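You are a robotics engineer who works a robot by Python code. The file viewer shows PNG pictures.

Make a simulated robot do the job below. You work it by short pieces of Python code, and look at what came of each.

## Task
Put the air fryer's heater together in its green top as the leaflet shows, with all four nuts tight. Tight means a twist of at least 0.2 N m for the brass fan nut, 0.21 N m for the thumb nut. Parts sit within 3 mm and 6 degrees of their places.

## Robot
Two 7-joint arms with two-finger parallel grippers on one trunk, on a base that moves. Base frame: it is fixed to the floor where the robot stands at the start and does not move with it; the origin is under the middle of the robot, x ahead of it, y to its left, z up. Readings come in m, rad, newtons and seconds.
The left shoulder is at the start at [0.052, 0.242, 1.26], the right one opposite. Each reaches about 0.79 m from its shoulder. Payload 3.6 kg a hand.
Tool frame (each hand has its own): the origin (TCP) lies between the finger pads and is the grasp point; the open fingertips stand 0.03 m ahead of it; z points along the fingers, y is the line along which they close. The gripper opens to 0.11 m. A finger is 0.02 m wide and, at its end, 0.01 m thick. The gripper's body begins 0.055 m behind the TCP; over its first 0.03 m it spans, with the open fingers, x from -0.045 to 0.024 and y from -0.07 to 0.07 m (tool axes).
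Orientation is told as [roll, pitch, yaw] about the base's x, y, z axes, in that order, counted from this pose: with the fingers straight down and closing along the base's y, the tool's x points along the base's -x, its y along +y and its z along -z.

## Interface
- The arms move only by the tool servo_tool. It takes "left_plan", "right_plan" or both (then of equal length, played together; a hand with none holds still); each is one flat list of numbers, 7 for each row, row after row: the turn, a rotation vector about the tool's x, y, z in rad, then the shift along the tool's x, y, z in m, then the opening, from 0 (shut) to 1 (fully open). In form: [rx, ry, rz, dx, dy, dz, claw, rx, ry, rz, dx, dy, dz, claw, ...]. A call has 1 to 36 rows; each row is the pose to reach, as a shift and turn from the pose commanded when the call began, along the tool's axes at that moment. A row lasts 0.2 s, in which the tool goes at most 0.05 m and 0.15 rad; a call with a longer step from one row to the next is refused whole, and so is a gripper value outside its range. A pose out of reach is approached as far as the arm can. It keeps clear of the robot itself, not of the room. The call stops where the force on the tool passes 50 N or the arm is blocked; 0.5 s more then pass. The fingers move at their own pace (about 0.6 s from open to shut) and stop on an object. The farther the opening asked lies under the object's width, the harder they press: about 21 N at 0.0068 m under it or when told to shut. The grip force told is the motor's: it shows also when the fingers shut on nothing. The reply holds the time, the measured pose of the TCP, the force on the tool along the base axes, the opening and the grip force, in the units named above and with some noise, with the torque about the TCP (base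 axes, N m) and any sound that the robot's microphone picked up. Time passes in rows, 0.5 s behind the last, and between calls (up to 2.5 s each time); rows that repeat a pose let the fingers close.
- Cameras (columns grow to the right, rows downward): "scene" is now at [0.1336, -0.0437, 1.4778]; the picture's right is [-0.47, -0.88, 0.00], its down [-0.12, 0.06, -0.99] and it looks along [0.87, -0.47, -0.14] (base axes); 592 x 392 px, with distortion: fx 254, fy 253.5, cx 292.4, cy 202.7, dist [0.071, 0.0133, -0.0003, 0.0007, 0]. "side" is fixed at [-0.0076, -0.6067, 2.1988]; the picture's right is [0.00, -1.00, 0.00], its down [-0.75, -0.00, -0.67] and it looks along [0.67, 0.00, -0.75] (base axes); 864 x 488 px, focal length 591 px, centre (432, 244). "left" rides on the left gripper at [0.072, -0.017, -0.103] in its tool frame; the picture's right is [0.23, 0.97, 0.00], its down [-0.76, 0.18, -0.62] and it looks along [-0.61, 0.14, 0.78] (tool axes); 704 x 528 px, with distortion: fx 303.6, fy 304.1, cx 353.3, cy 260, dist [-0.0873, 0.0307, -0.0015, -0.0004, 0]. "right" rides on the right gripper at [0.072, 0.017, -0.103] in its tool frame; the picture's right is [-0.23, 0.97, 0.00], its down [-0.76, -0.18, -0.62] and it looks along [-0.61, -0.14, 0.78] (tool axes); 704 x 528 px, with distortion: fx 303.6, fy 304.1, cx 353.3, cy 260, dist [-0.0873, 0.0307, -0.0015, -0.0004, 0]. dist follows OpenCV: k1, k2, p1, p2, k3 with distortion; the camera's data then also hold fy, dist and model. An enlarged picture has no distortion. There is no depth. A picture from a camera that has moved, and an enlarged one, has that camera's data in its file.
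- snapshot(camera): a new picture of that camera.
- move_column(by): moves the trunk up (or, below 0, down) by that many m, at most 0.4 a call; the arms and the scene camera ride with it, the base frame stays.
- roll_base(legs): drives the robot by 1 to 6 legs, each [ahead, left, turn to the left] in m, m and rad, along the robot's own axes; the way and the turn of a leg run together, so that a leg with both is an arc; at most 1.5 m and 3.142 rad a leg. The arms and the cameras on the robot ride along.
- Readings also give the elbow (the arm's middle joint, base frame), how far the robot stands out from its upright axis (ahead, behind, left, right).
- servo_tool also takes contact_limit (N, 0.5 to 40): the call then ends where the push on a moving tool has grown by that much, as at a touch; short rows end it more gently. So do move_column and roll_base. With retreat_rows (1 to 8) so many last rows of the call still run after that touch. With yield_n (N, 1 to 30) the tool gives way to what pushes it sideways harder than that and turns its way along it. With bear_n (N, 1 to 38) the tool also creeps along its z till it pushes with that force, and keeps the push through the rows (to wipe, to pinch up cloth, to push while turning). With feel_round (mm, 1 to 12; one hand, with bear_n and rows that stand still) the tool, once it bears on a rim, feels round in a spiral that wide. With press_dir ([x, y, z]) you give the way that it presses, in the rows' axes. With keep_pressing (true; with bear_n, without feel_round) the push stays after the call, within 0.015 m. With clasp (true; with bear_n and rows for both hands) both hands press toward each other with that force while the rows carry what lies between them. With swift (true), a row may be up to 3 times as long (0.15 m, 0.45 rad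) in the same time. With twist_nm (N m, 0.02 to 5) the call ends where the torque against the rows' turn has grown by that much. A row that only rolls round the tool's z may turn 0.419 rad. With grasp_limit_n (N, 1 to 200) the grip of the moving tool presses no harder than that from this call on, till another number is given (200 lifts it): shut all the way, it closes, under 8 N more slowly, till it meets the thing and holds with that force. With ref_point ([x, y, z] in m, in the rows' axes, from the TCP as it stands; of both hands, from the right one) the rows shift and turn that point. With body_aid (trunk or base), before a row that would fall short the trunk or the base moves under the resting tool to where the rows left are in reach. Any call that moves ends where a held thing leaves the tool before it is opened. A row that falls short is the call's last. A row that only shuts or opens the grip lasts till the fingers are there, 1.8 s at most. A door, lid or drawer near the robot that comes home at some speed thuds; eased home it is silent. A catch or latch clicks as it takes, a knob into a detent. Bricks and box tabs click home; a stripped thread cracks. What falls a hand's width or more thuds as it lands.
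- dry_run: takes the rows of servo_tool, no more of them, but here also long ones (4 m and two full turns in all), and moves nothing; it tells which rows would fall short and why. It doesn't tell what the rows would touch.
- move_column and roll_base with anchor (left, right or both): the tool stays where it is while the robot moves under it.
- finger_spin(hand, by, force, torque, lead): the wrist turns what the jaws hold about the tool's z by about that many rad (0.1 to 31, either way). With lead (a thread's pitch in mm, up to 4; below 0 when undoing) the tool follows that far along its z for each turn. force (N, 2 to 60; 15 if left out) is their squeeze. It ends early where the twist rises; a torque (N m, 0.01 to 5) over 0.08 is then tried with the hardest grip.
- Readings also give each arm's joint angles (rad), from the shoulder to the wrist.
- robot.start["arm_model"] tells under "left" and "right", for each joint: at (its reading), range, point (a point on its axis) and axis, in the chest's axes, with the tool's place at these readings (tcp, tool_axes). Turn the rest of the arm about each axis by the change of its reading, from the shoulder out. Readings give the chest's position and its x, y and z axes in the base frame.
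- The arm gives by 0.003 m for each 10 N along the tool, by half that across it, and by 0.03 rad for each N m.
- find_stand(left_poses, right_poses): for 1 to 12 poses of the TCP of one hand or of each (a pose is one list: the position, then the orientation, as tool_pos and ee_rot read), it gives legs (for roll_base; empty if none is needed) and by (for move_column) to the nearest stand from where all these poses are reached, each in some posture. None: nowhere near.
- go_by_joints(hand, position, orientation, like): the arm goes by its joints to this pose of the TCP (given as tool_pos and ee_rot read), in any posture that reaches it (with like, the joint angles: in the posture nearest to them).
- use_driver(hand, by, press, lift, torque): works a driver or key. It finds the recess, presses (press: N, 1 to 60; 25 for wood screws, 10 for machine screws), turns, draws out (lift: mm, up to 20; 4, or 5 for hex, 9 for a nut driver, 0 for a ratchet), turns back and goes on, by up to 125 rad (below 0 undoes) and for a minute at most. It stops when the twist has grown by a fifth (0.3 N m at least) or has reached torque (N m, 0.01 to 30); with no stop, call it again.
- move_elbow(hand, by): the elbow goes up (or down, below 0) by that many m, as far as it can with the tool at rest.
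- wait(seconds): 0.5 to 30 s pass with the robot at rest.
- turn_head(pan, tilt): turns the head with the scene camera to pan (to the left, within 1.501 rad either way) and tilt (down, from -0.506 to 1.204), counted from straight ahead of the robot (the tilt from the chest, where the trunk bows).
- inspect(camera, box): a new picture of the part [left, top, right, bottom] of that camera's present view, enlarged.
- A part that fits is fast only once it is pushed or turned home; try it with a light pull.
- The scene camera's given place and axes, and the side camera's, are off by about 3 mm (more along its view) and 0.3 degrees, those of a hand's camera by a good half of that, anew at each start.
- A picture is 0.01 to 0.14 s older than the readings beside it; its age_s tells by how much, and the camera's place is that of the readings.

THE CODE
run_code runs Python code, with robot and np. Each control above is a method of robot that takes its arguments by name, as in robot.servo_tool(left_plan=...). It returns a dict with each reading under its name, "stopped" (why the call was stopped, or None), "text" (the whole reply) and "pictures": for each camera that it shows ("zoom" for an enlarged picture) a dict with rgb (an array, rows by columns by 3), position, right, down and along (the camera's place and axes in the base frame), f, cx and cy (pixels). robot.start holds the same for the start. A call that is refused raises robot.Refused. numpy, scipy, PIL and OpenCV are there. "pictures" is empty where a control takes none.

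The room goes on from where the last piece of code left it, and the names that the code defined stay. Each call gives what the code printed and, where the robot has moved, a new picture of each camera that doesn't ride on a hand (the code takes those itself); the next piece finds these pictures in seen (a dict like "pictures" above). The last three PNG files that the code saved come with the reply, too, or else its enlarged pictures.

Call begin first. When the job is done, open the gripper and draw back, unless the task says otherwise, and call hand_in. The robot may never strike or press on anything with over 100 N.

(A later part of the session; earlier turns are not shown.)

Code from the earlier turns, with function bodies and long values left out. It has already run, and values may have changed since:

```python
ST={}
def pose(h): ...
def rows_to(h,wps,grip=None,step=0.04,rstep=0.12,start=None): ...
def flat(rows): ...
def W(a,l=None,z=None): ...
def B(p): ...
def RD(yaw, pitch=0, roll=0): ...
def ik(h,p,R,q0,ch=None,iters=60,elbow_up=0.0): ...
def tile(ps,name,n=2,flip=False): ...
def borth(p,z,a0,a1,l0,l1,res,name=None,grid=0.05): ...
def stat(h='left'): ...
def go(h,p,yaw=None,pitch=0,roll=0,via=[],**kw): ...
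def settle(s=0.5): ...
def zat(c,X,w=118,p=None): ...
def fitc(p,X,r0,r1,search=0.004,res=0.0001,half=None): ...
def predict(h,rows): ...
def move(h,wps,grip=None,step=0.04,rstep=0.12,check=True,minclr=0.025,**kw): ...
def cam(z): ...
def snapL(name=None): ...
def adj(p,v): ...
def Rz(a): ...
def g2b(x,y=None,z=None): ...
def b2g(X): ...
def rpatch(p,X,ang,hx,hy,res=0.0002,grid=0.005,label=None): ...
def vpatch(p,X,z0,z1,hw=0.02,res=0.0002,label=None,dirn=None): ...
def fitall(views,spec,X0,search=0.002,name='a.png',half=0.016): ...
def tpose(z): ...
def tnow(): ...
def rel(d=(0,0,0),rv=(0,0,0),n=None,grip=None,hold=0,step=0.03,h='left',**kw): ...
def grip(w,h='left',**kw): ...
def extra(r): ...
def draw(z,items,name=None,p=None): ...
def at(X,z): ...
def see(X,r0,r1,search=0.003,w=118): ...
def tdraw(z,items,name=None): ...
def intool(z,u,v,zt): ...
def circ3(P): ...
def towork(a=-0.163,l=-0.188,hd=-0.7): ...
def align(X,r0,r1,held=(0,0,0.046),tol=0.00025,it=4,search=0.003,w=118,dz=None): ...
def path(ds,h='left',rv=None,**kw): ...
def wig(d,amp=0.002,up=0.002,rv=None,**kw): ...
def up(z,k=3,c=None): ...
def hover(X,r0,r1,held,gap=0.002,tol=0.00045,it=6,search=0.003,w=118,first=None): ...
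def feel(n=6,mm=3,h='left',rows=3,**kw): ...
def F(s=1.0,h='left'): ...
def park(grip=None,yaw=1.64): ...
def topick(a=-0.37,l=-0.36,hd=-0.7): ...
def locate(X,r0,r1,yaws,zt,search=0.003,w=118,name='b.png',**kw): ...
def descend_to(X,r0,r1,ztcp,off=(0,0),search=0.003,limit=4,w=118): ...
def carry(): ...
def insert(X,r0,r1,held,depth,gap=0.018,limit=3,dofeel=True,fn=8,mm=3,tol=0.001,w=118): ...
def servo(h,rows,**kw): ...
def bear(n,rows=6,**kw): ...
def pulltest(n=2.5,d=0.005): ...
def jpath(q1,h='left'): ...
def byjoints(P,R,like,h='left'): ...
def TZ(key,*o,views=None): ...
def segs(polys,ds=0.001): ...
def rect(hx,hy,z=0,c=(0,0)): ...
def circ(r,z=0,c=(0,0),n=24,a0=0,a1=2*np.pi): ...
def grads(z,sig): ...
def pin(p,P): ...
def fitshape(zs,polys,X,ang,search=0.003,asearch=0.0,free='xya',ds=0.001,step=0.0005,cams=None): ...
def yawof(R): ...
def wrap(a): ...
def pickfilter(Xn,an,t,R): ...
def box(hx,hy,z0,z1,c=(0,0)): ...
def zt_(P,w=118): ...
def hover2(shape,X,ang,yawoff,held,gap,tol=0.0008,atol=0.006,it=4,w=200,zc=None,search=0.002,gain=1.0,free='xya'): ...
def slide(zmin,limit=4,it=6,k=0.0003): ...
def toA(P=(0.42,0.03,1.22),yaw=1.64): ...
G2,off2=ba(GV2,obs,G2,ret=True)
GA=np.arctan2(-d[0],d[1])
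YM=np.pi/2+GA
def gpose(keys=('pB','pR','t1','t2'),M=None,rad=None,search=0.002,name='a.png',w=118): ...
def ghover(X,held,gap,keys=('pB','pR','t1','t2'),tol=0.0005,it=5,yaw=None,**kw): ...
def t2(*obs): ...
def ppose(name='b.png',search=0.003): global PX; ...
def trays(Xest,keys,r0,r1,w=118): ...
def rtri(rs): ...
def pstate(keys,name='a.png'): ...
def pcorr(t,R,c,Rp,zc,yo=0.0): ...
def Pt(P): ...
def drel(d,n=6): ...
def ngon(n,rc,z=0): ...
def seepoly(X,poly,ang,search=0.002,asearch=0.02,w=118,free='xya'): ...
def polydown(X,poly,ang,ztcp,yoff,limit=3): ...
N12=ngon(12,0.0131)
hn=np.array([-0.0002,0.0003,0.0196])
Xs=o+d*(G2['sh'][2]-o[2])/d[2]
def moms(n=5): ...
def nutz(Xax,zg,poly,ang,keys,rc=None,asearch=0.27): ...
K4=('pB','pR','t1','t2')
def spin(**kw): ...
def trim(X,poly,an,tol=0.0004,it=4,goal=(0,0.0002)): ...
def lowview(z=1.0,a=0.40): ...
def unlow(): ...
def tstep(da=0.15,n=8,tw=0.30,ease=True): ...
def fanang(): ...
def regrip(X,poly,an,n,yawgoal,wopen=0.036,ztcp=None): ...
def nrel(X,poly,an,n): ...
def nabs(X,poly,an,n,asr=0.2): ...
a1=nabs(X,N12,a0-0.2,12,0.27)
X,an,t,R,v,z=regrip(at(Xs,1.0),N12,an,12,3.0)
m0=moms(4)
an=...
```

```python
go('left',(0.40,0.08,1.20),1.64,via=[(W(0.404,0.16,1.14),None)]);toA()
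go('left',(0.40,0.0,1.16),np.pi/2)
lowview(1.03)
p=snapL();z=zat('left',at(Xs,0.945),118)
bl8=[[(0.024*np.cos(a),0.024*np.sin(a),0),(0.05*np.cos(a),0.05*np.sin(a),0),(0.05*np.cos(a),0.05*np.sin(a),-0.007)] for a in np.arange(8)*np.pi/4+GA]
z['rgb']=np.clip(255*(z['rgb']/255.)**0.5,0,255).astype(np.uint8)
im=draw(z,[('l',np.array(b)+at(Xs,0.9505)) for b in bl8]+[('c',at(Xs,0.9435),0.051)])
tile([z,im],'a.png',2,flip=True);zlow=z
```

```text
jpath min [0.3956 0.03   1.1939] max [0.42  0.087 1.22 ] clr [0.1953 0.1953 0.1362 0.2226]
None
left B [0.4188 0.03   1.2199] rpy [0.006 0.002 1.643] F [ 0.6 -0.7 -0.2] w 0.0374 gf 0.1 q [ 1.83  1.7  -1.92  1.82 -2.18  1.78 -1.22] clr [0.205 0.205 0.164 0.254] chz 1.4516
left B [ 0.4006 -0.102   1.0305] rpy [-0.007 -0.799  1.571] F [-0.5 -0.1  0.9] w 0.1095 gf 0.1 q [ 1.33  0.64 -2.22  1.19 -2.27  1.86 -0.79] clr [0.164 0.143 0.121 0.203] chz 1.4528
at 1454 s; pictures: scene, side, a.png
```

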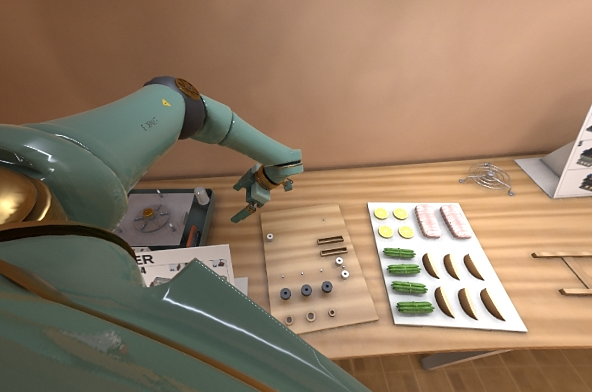

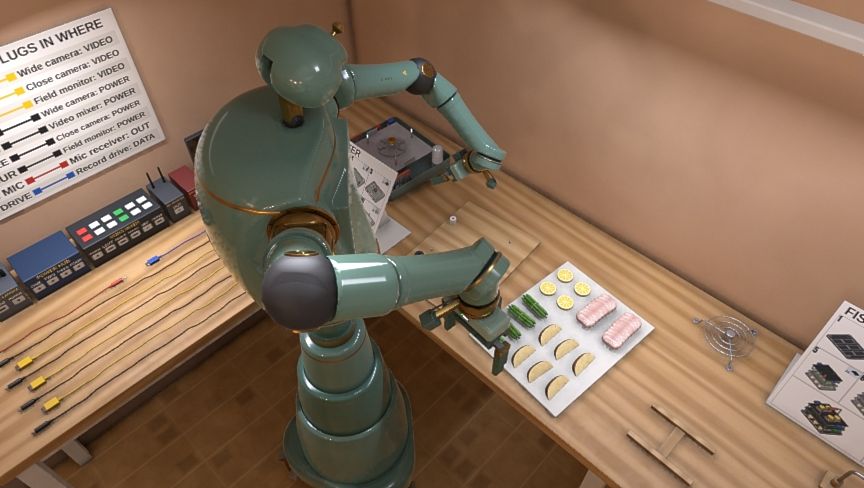

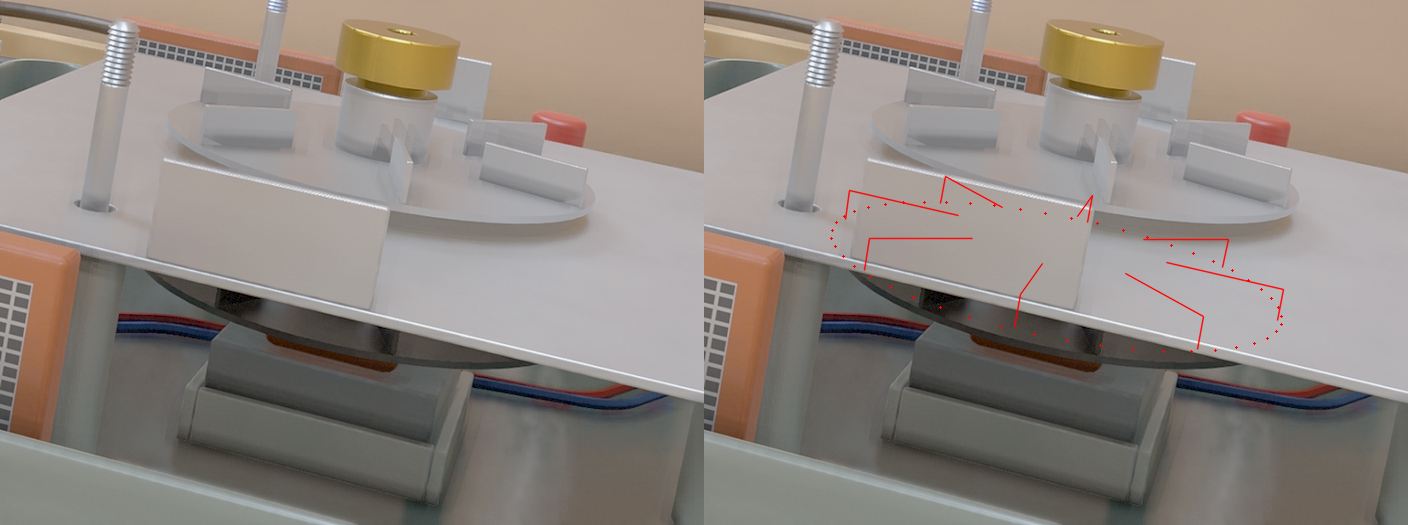

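```python
move('left',[(W(0.40,-0.10,1.12),RD(np.pi/2,-0.8)),(W(0.37,-0.16,1.12),RD(1.64))],grip=0.03/0.11)
SP1=np.array([0.3301,-0.1759,0.9315]);SP2=np.array([0.2318,-0.3688,0.9315]);SP3=np.array([0.1916,-0.3761,0.9315])
for P in (SP1,SP2,SP3):
  for yaw in (1.64,3.1):
    rows=rows_to('left',[(W(at(P,1.06)),RD(yaw)),(W(at(P,0.948)),RD(yaw))],None,0.04,0.12)
    print(P,yaw,robot.dry_run(left_plan=flat(rows))['text'][:150],predict('left',rows)[0].round(3))
SP1=locate(SP1,0.0088,0.0098,(2.9,1.64),1.01);stat()
```

```text
[ 0.3301 -0.1759  0.9315] 1.64 every row is in reach [0.135 0.086 0.053 0.165]
[ 0.3301 -0.1759  0.9315] 3.1 every row is in reach [0.12  0.082 0.053 0.186]
[ 0.2318 -0.3688  0.9315] 1.64 every row is in reach [0.087 0.076 0.104 0.203]
[ 0.2318 -0.3688  0.9315] 3.1 every row is in reach [0.062 0.053 0.104 0.208]
[ 0.1916 -0.3761  0.9315] 1.64 every row is in reach [0.08  0.07  0.097 0.2  ]
[ 0.1916 -0.3761  0.9315] 3.1 every row is in reach [0.05  0.043 0.096 0.206]
ba rms 0.0 bad []
locate [ 0.3288 -0.1755  0.9306] [-1.3267  0.424  -0.853 ]
left B [ 0.3289 -0.1762  1.0084] rpy [0.001 0.001 1.64 ] F [ 0.   0.  -0.3] w 0.0307 gf 0.0 q [ 1.2   1.   -1.92  1.72 -2.24  1.12 -0.22] clr [0.164 0.1   0.064 0.174] chz 1.4547
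at 1462 s; pictures: scene, side, b.png
```

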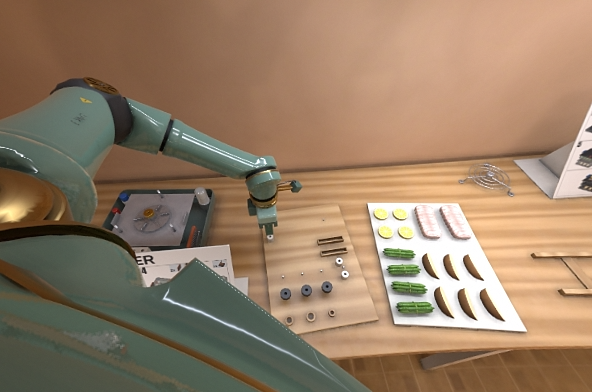

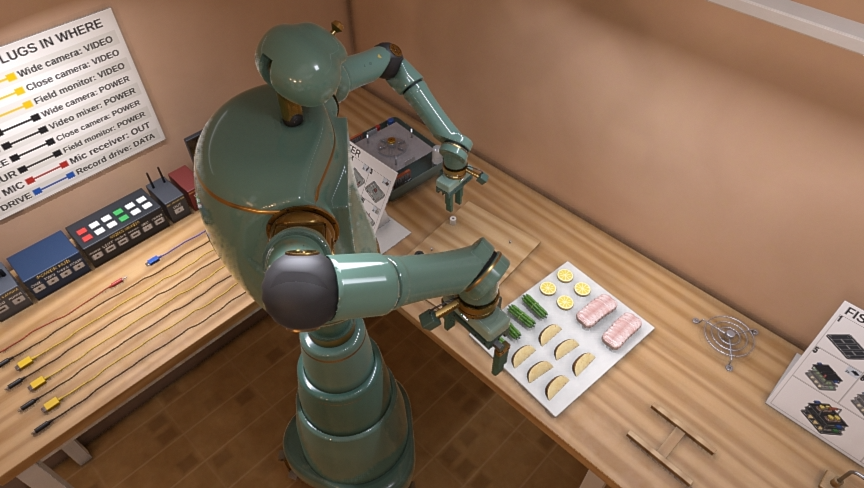

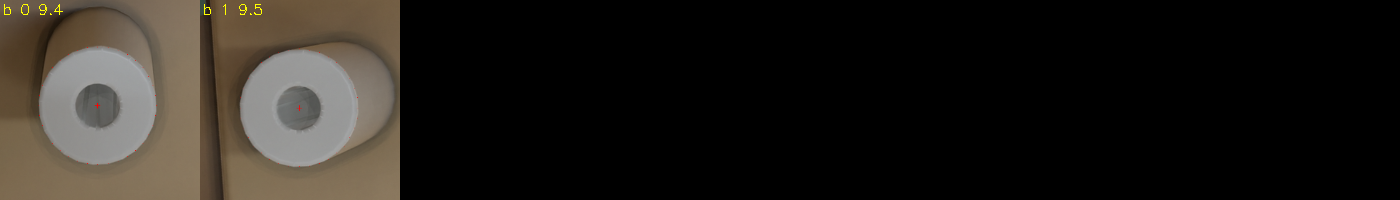

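```python
def picksp(X,ztcp=0.947):
    go('left',at(X,0.985),None)
    c,t,R,v,z=descend_to(X,0.0088,0.0098,ztcp)
    e=R.T@(c-t)
    if np.abs(e[:2]).max()>0.0012 or abs(t[2]-ztcp)>0.002:
        d=at(c,ztcp)-t;path([(d[0],d[1],0.003),d]);settle(0.5)
    grip(0);settle(0.5);stat()
    c,r,t,R,v,z=see(c,0.0088,0.0098);h=R.T@(c-t)
    r=rel((0,0,0.03),n=6,contact_limit=4);print(extra(r)[1:],F(0.5))
    z=zt_(h);t,R=tpose(z);c,r,v=fitc(cam(z),t+R@h,0.0088,0.0098,0.002);c2,r2,v2=fitc(cam(z),t+R@h,0.0032,0.004,0.002)
    h=R.T@((c+c2)/2-t);print('held top',(h*1000).round(2),r,r2,((c-c2)*1000).round(2))
    return h,z
hs,z=picksp(SP1)
hbot=hs+[0,0,0.02]
tile([tdraw(z,[('c',hs,0.0095),('c',hbot,0.0095)]) if False else z],'b.png',1)
```

```text
at grasp: in tool [ 1.12 -0.7  16.83] r 9.61 t [ 0.3281 -0.1739  0.9475]
left B [ 0.3281 -0.1736  0.9468] rpy [0.001 0.001 1.64 ] F [-0.5  0.5 -0.2] w 0.0173 gf 20.8 q [ 1.05  0.89 -1.9   1.53 -2.23  0.98 -0.21] clr [0.134 0.084 0.051 0.162] chz 1.4547
[] [-0.4235  0.0382 -0.23  ]
held top [ 1.09  0.5  16.44] 0.009505178533037938 0.0035194259247810955 [-0.07  0.11  0.  ]
at 1469 s; pictures: scene, side, b.png
```

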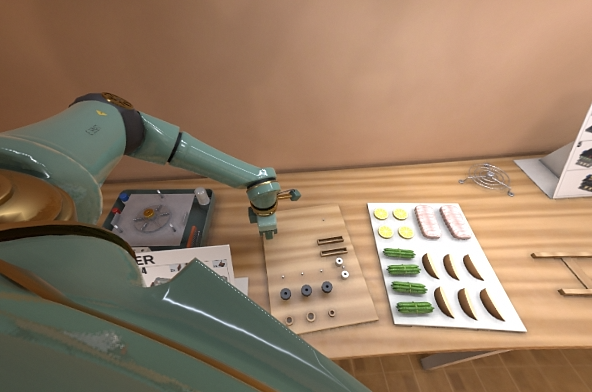

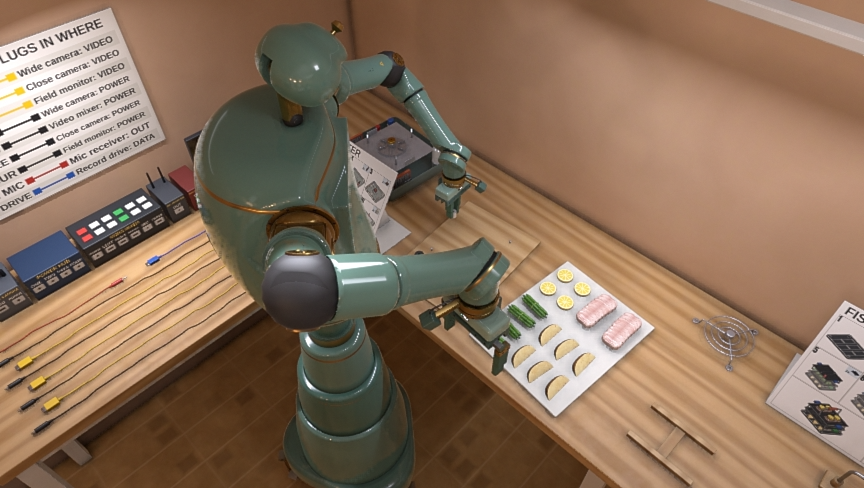

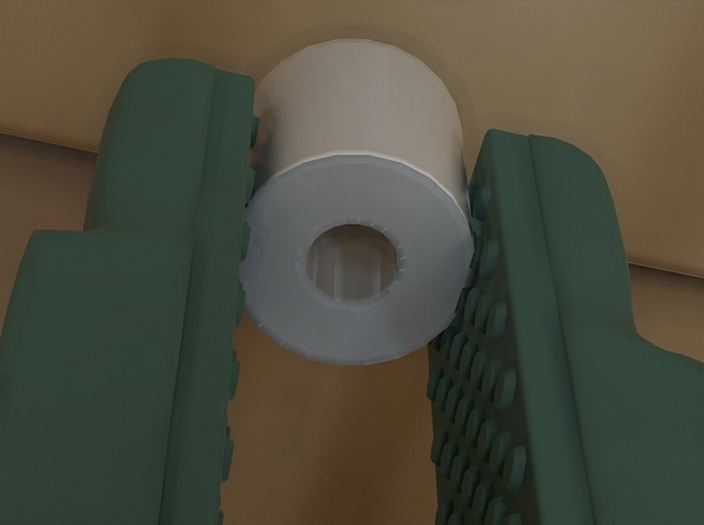

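```python
def onpost(k,hbot,yaw,depth,gap=0.029,limit=3,lift=1.12):
    p=B(pose('left')[0]);X=G2[k]
    go('left',(0.40,-0.08,1.13),yaw,via=[(W(p[0],p[1],1.06),None)])
    go('left',at(X,X[2]+hbot[2]+gap+0.012),yaw,via=[(W(X[0],X[1]-0.02,1.12),None)])
    drel((0,0,-gap-0.012-depth-0.004))
    c,t,R,v,z=hover(X,0.0017,0.0023,hbot,gap=gap,tol=0.0007,it=4)
    d=c-(t+R@np.array(hbot));z0=t[2]+d[2]
    rel((d[0],d[1],d[2]+0.003),n=4,contact_limit=limit)
    r=rel((0,0,-0.012),n=12,contact_limit=limit);f=F(0.6);sunk=z0-tnow()[0][2];print('sunk %.1f'%(sunk*1000),f,extra(r)[1:])
    return z0,sunk,v,z
ov=tdraw(z,[('c',hs,0.0095),('c',hbot,0.0095)])
z0,sunk,v,z1=onpost('pL',hbot,YM,0.0366)
tile([ov,z1,zt_(hs)],'b.png',2);stat()
```

```text
hover [ -3.24  -0.69 -40.7 ] r 1.98 c [0.3684 0.2454 1.0012] tilt [ 0.0017 -0.0011]
hover [  0.53  -0.06 -28.64] r 1.97 c [0.3693 0.2452 1.0012] tilt [ 0.002 -0.001]
STOPPED: stopped in row 12 (left hand): the force on the tool changed by as much as was asked; the commanded pose now l
sunk 7.8 [ 0.2085  0.1437 -0.4   ] ["stopped in row 12 (left hand): the force on the tool changed by as much as was asked; the commanded pose now lies on the row's line, as far along as the tool got"]
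left B [0.3677 0.2452 1.0303] rpy [-0.002  0.001  1.485] F [ 0.4  0.6 -0.4] w 0.0173 gf 21.1 q [ 1.34  1.75 -2.3   1.36 -1.4   0.75 -1.74] clr [0.21  0.116 0.09  0.15 ] chz 1.4552
at 1481 s; pictures: scene, side, b.png
```

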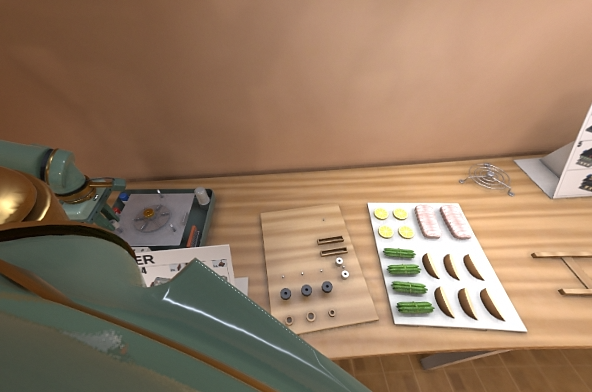

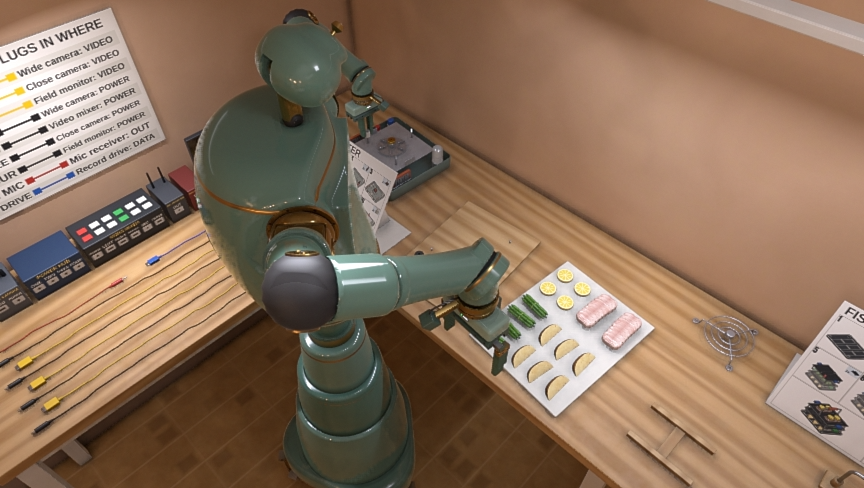

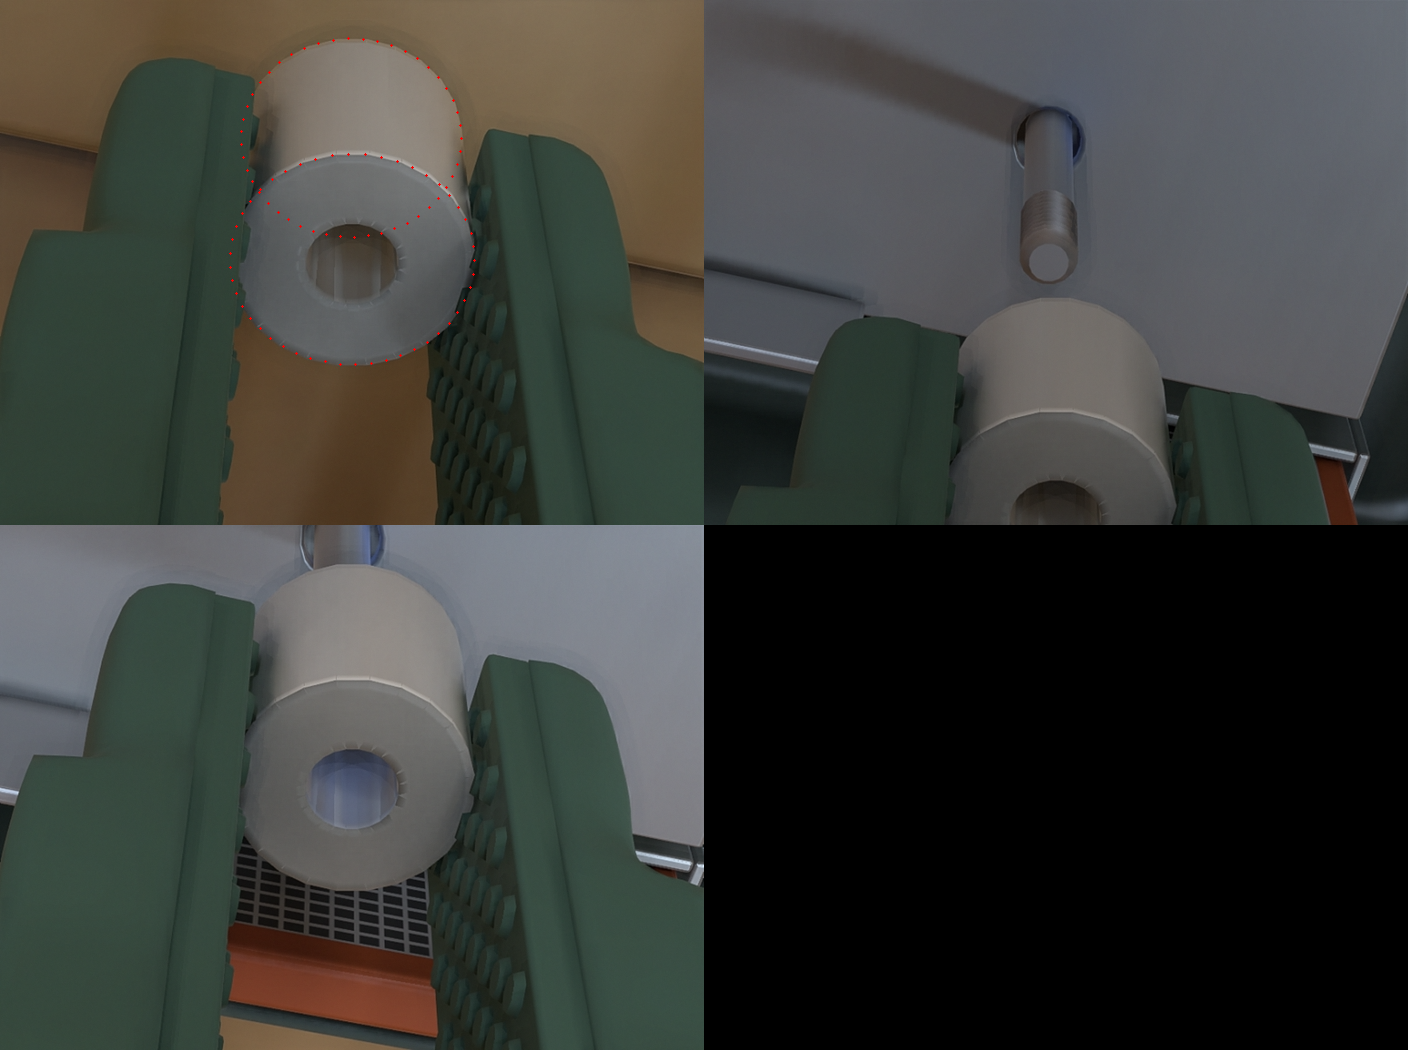

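```python
def slidedown(zt,limit=6,it=6):
    for i in range(it):
        t=tnow()[0]
        r=rel((0,0,zt-0.003-t[2]),n=int(np.clip((t[2]-zt+0.003)/0.0012,3,36)),contact_limit=limit)
        f=F(0.6);t=tnow()[0];print('slide z %.4f (goal %.4f)'%(t[2],zt),f.round(1))
        if t[2]-zt<0.0016 or not r['stopped']: break
        if np.linalg.norm(f[:2])>0.8: rel((np.clip(f[0]*0.0003,-0.001,0.001),np.clip(f[1]*0.0003,-0.001,0.001),0))
    return t
def letgo(w,up=0.045):
    grip(w);settle(0.5);r=rel((0,0,up*0.6),n=4,contact_limit=3);assert not r['stopped'];rel((0,0,up*0.4))
t=slidedown(0.9647+hbot[2]);bear(4,4);rel((0,0,0.0008));letgo(0.026,0.06);stat()
settle(0.5);z=zat('left',at(G2['pL'],0.985),118);c,r,v=fitc(cam(z),at(G2['pL'],0.9847),0.0088,0.0098,0.002);print(c-G2['pL'],r)
tile([z,zat('side',at(Xs,0.98),100)],'b.png',2)
```

```text
STOPPED: stopped in row 26 (left hand): the force on the tool changed by as much as was asked; the commanded pose now l
slide z 0.9998 (goal 1.0011) [1.2 0.2 1.4]
bear 4 [ 2.2411 -0.0454  3.56  ] [0.3682 0.2464 0.9998]
left B [0.3685 0.2448 1.0602] rpy [-0.003  0.     1.485] F [ 0.2 -0.1  0. ] w 0.0255 gf 0.2 q [ 1.12  1.8  -2.04  1.44 -1.44  0.8  -1.72] clr [0.232 0.131 0.095 0.146] chz 1.4584
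[-0.0003  0.0002 -0.0165] 0.00952115744323001
at 1493 s; pictures: scene, side, b.png
```

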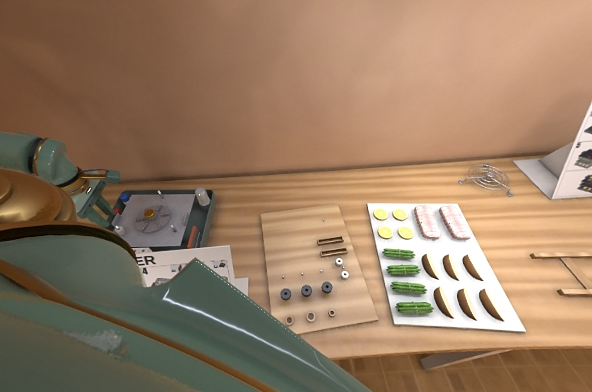

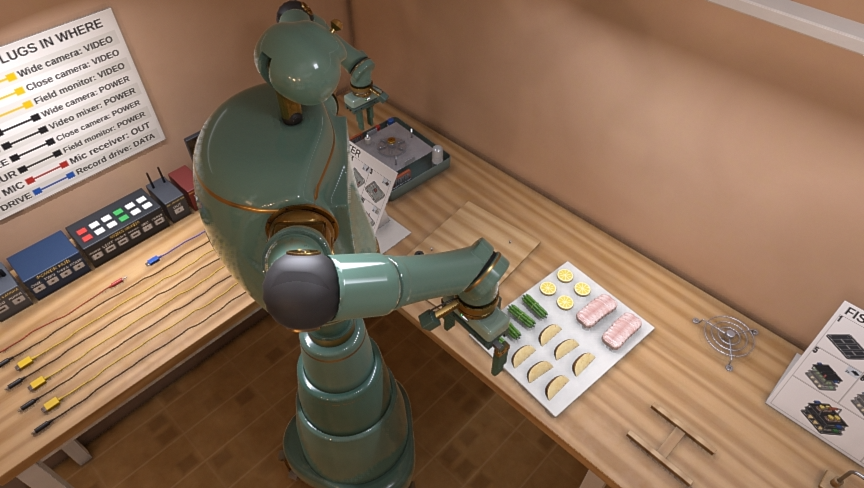

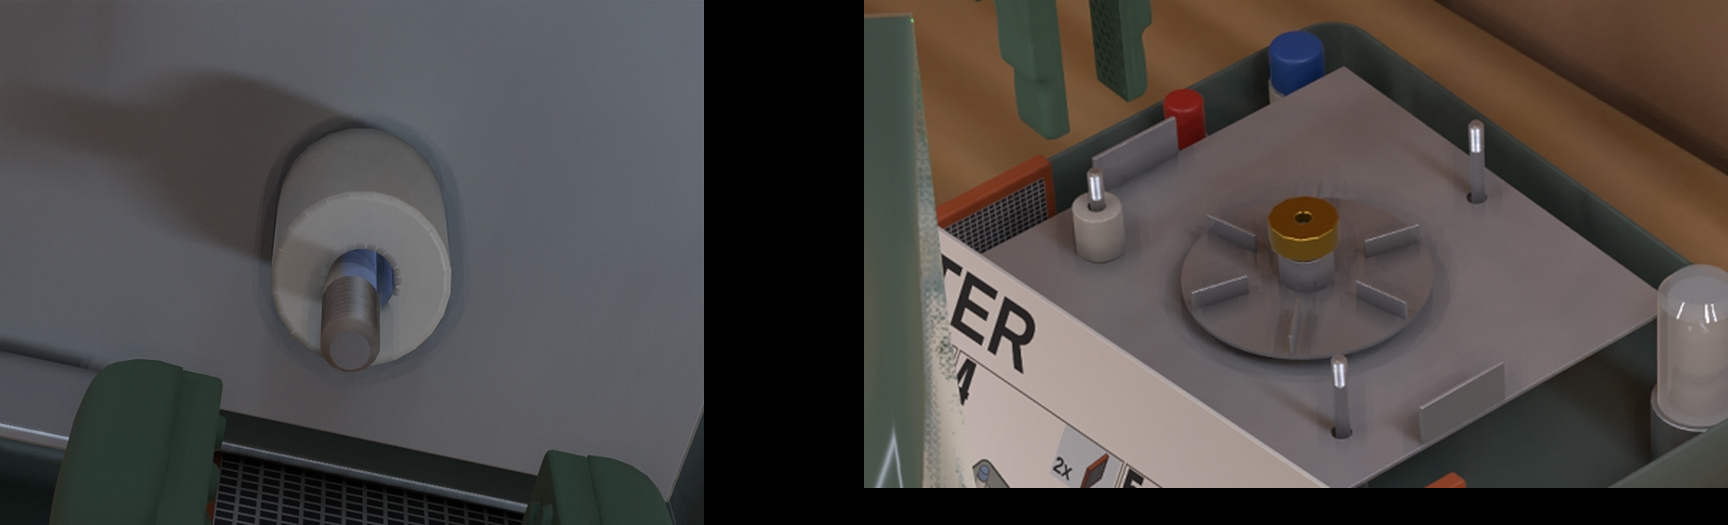

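```python
def toboard(X,z=1.03,yaw=1.64,w=0.027):
    p=B(pose('left')[0])
    go('left',(0.40,0.08,1.20),1.64,via=[(W(max(p[0],0.38),p[1],1.13),None)],grip=w/0.11)
    if ST['left_joint angles'][0]<1.5:
        q1,ok=ik('left',W(0.42,0.03,1.22),RD(1.64),[2.0,1.5,-2.3,1.8,-2.1,1.5,-1.1]);Pp=jpath(q1)
        assert ok and Pp[:,2].min()>1.12 and Pp[:,0].max()<0.5 and Pp[:,0].min()>0.3
        byjoints((0.42,0.03,1.22),RD(1.64),q1)
    go('left',at(X,z),yaw,via=[(W(0.38,-0.25,1.16),None),(W(X[0],X[1],1.12),RD(yaw))]);stat()
toboard(SP2)
SP2=locate(SP2,0.0088,0.0098,(2.6,1.64),1.02,search=0.004)
c,r,t,R,v,z=see(at(SP3,SP2[2]),0.0088,0.0098,0.005);print(c,r);SP3=c
tile([snapL(),v],'a.png',2)
```

```text
jpath min [0.3982 0.03   1.1977] max [0.42   0.0819 1.22  ] clr [0.1932 0.1932 0.1391 0.2231]
None
left B [ 0.2316 -0.3686  1.0304] rpy [ 0.    -0.004  1.64 ] F [ 0.6 -0.3  0.1] w 0.0265 gf 0.0 q [ 1.31  0.44 -1.92  1.56 -2.21  1.32  0.06] clr [0.146 0.13  0.18  0.305] chz 1.4447
ba rms 0.02 bad []
locate [ 0.2305 -0.3684  0.9295] [-1.3362  0.416  -2.0459]
[ 0.191  -0.3765  0.9295] 0.009541159972877519
at 1506 s; pictures: scene, side, b.png, a.png
```

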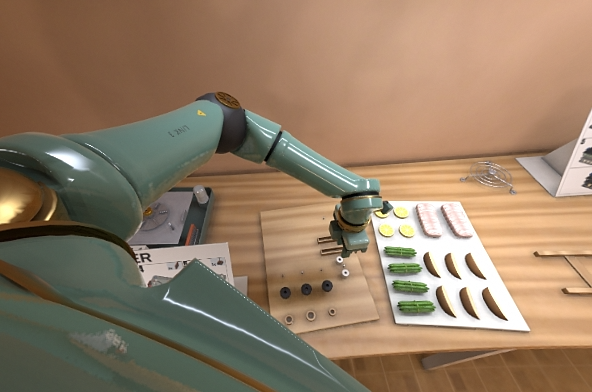

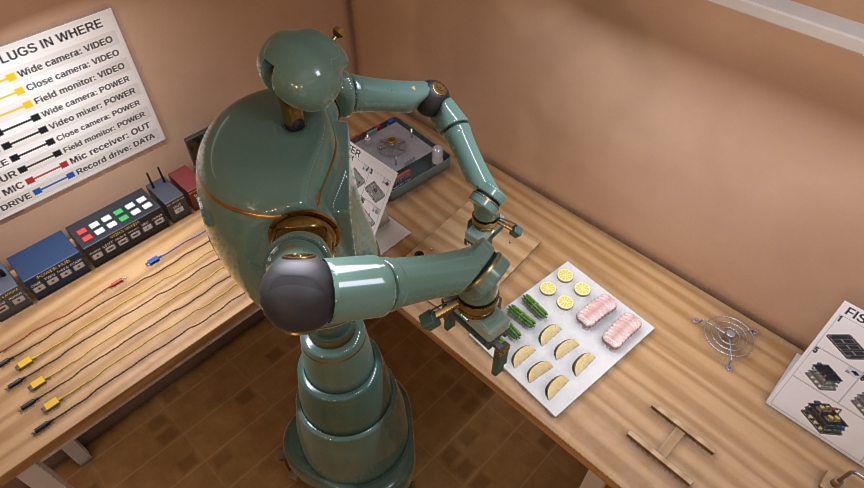

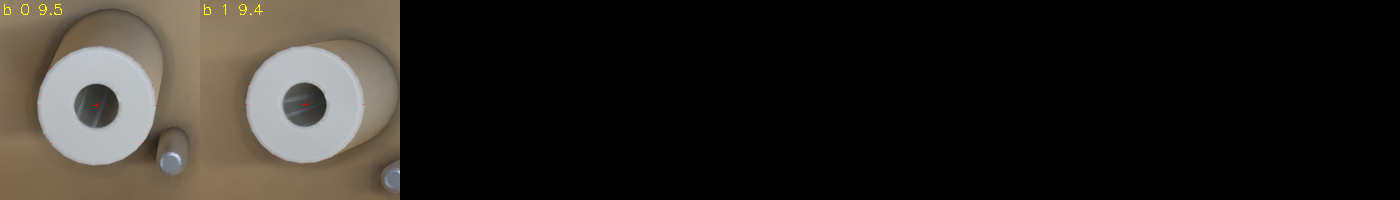

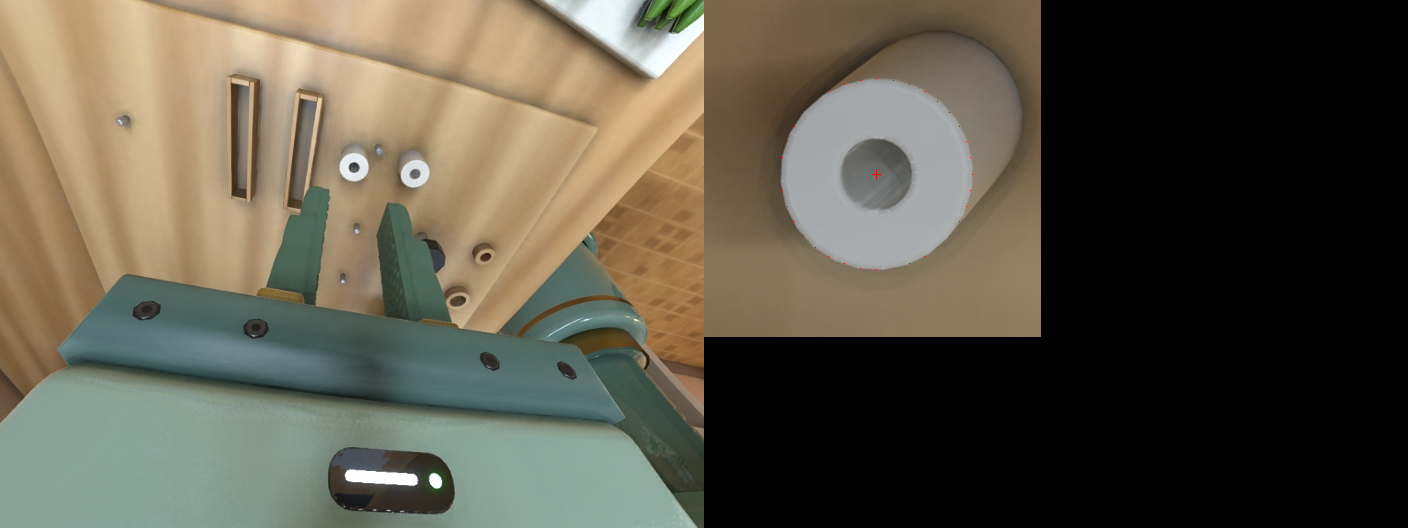

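```python
SP2[2]=SP3[2]=0.9305
go('left',at(SP2,1.0),0.72)
hs,z=picksp(SP2,0.9475);hbot=hs+[0,0,0.02];ov=tdraw(z,[('c',hs,0.0095),('c',hbot,0.0095)])
z0,sunk,v,z1=onpost('pB',hbot,YM,0.0366)
tile([ov,z1,zt_(hs)],'b.png',2);stat()
```

```text
at grasp: in tool [-1.52  1.41 18.31] r 9.52 t [ 0.2323 -0.37    0.9488]
left B [ 0.232  -0.3677  0.9476] rpy [0.001 0.002 0.723] F [ 0.8 -0.6  0.1] w 0.0179 gf 20.8 q [ 1.21  0.31 -2.06  1.31 -2.1   1.06 -0.83] clr [0.112 0.099 0.178 0.272] chz 1.4447
[] [-0.1012  0.2075  0.1   ]
held top [-0.    0.53 17.3 ] 0.009535617779621232 0.0036200281060722425 [0.01 0.01 0.  ]
hover [  1.97  -4.87 -40.06] r 1.97 c [0.4902 0.1605 1.0013] tilt [ 0.0048 -0.0004]
hover [  0.78   1.02 -29.88] r 1.97 c [0.4908 0.1612 1.0013] tilt [-0.0045  0.0014]
hover [ -0.67  -0.16 -30.08] r 1.97 c [0.4904 0.161  1.0013] tilt [ 0.0036 -0.0005]
STOPPED: stopped in row 12 (left hand): the force on the tool changed by as much as was asked; the commanded pose now l
sunk 6.2 [ 0.7095  1.6031 -0.71  ] ["stopped in row 12 (left hand): the force on the tool changed by as much as was asked; the commanded pose now lies on the row's line, as far along as the tool got"]
left B [0.4882 0.1605 1.0327] rpy [-0.006 -0.004  1.492] F [ 0.5  2.3 -0.8] w 0.0179 gf 21.2 q [ 1.23  1.37 -2.11  0.98 -1.29  0.96 -1.79] clr [0.182 0.173 0.208 0.268] chz 1.4498
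at 1530 s; pictures: scene, side, b.png
```

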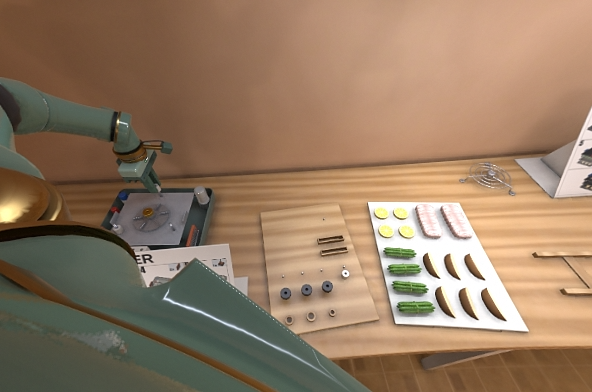

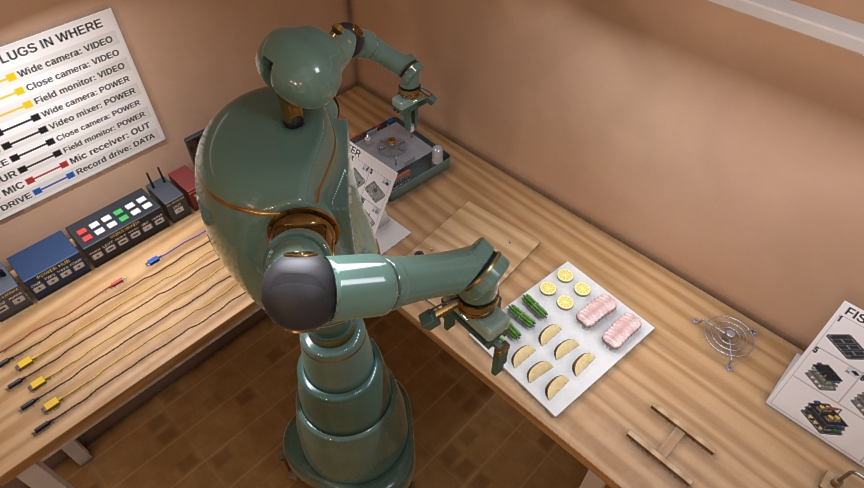

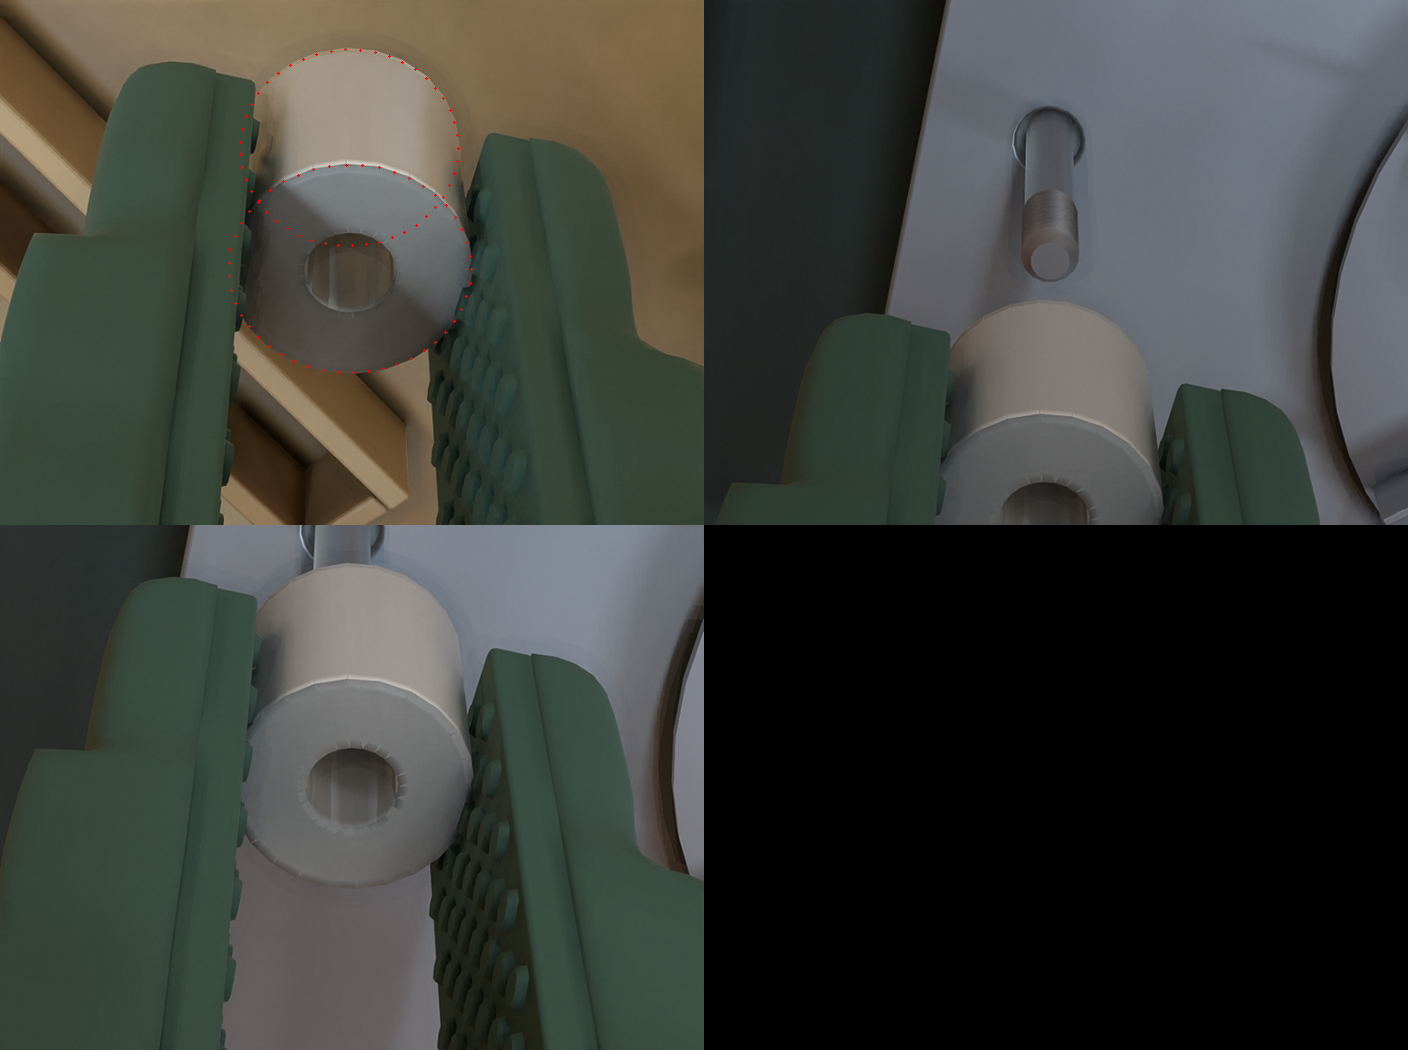

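```python
rel((0.0004,0.0007,0));t=slidedown(0.964+hbot[2]);assert t[2]<0.964+hbot[2]+0.002
bear(4,4);rel((0,0,0.0008));letgo(0.026,0.06)
settle(0.5);zA=zat('left',at(G2['pB'],0.985),118)
toboard(SP3,1.02,0.72)
c,r,t,R,v,z=see(SP3,0.0088,0.0098,0.004);SP3=c;print(c,r)
hs,z=picksp(SP3,0.9475);hbot=hs+[0,0,0.02];ov=tdraw(z,[('c',hs,0.0095),('c',hbot,0.0095)])
z0,sunk,v,z1=onpost('pR',hbot,YM,0.0366)
tile([zA,ov,z1,zt_(hs)],'b.png',2);stat()
```

```text
STOPPED: stopped in row 28 (left hand): the force on the tool changed by as much as was asked; the commanded pose now l
slide z 1.0011 (goal 1.0013) [-0.1  0.5  1.2]
bear 4 [-0.3429  0.1566  2.66  ] [0.4897 0.1609 1.0011]
left B [ 0.1927 -0.379   1.0201] rpy [0.007 0.    0.724] F [ 0.2 -0.1 -0.7] w 0.0265 gf 0.1 q [ 1.26  0.36 -1.92  1.57 -2.27  1.32 -0.76] clr [0.136 0.122 0.189 0.284] chz 1.4505
[ 0.1926 -0.3762  0.9305] 0.009480927402138174
at grasp: in tool [-1.19  0.37 16.77] r 9.51 t [ 0.1919 -0.377   0.9473]
left B [ 0.1916 -0.3762  0.9471] rpy [0.005 0.    0.725] F [ 0.8  0.8 -1.1] w 0.0179 gf 21.0 q [ 1.1   0.29 -1.94  1.34 -2.29  1.19 -0.79] clr [0.09  0.08  0.187 0.282] chz 1.4505
[] [ 0.0697 -0.3482 -0.3   ]
held top [-1.01  0.58 16.38] 0.009517812820122236 0.0036202943552425533 [-0.02  0.01  0.  ]
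hover [  0.4   -0.35 -40.14] r 1.97 c [0.3564 0.0971 1.0014] tilt [-0.0015 -0.0044]
hover [ -1.29   0.31 -30.77] r 1.97 c [0.3566 0.0978 1.0014] tilt [-0.0013 -0.0038]
hover [ -0.97  -0.59 -27.67] r 1.96 c [0.3568 0.0969 1.0014] tilt [0.001  0.0058]
hover [ -0.22   1.15 -30.01] r 1.98 c [0.3566 0.098  1.0014] tilt [0.0004 0.0066]
sunk 8.7 [ 0.3232 -0.3966 -0.37  ] []
left B [0.3564 0.097  1.029 ] rpy [0.002 0.003 1.484] F [-0.2 -0.1 -0.6] w 0.0179 gf 21.0 q [ 1.33  1.67 -2.15  1.75 -1.96  0.88 -1.04] clr [0.197 0.111 0.077 0.138] chz 1.4452
at 1572 s; pictures: scene, side, b.png
```

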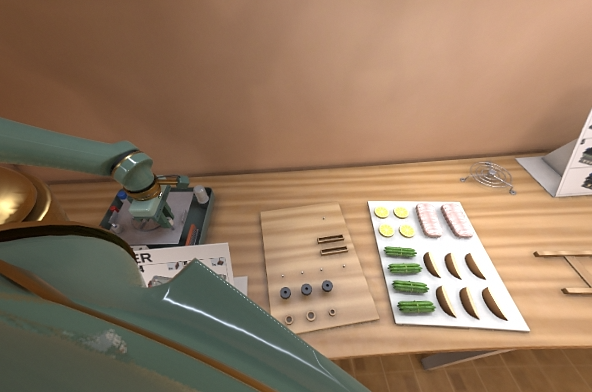

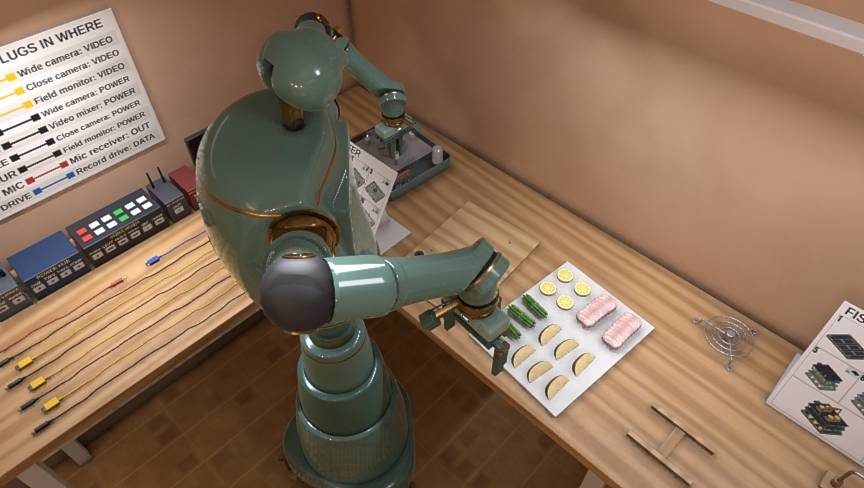

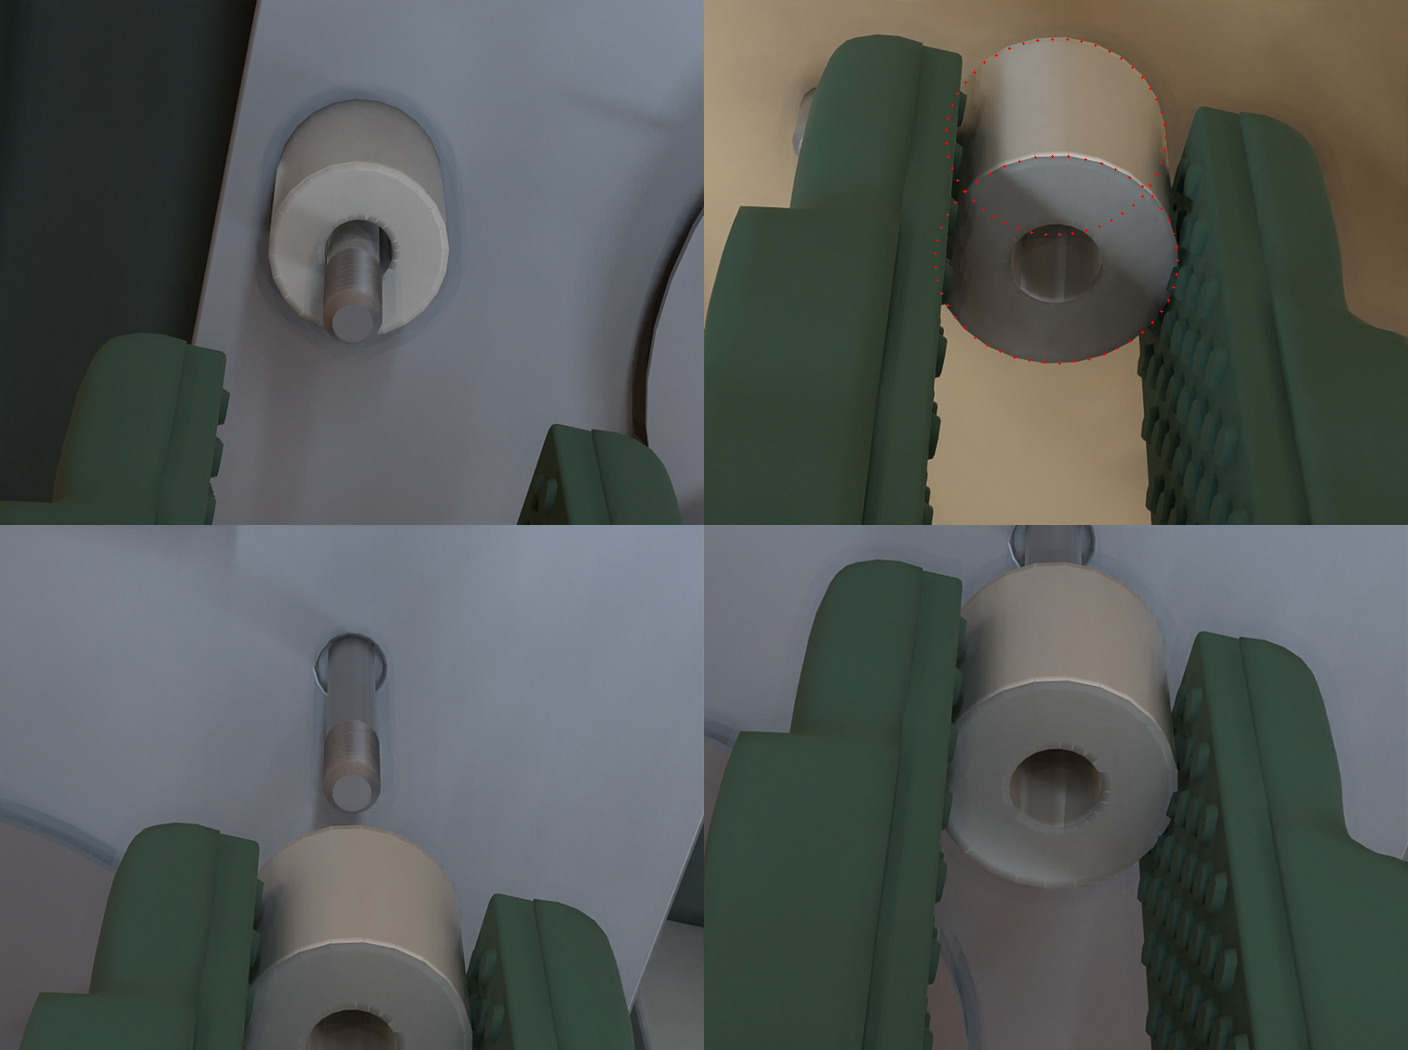

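```python
t=slidedown(0.964+hbot[2]);assert t[2]<0.964+hbot[2]+0.002
bear(4,4);rel((0,0,0.0008));letgo(0.026,0.07)
settle(0.5);zs_=zat('side',at(Xs,0.98),100)
go('left',(0.41,0.28,1.14),2.6,via=[(W(0.39,0.12,1.13),None)],grip=0.9);settle();stat()
p=snapL();EV=[{'full':p}]
tile([p,zs_],'b.png',2)
borth(cam(p),0.95,0.1,0.42,0.28,0.6,0.0005,'a.png',grid=0.02);
```

```text
STOPPED: stopped in row 26 (left hand): the force on the tool changed by as much as was asked; the commanded pose now l
slide z 1.0008 (goal 1.0004) [0.3 0.1 1.2]
bear 4 [0.8842 0.6088 2.49  ] [0.3569 0.0979 1.0007]
left B [0.409  0.2808 1.1409] rpy [ 0.001 -0.001  2.596] F [-0.4 -0.6  0.3] w 0.0992 gf 0.0 q [ 1.41  1.92 -1.89  1.3  -1.75  1.33 -0.88] clr [0.217 0.178 0.15  0.268] chz 1.4456
at 1587 s; pictures: scene, side, b.png, a.png
```

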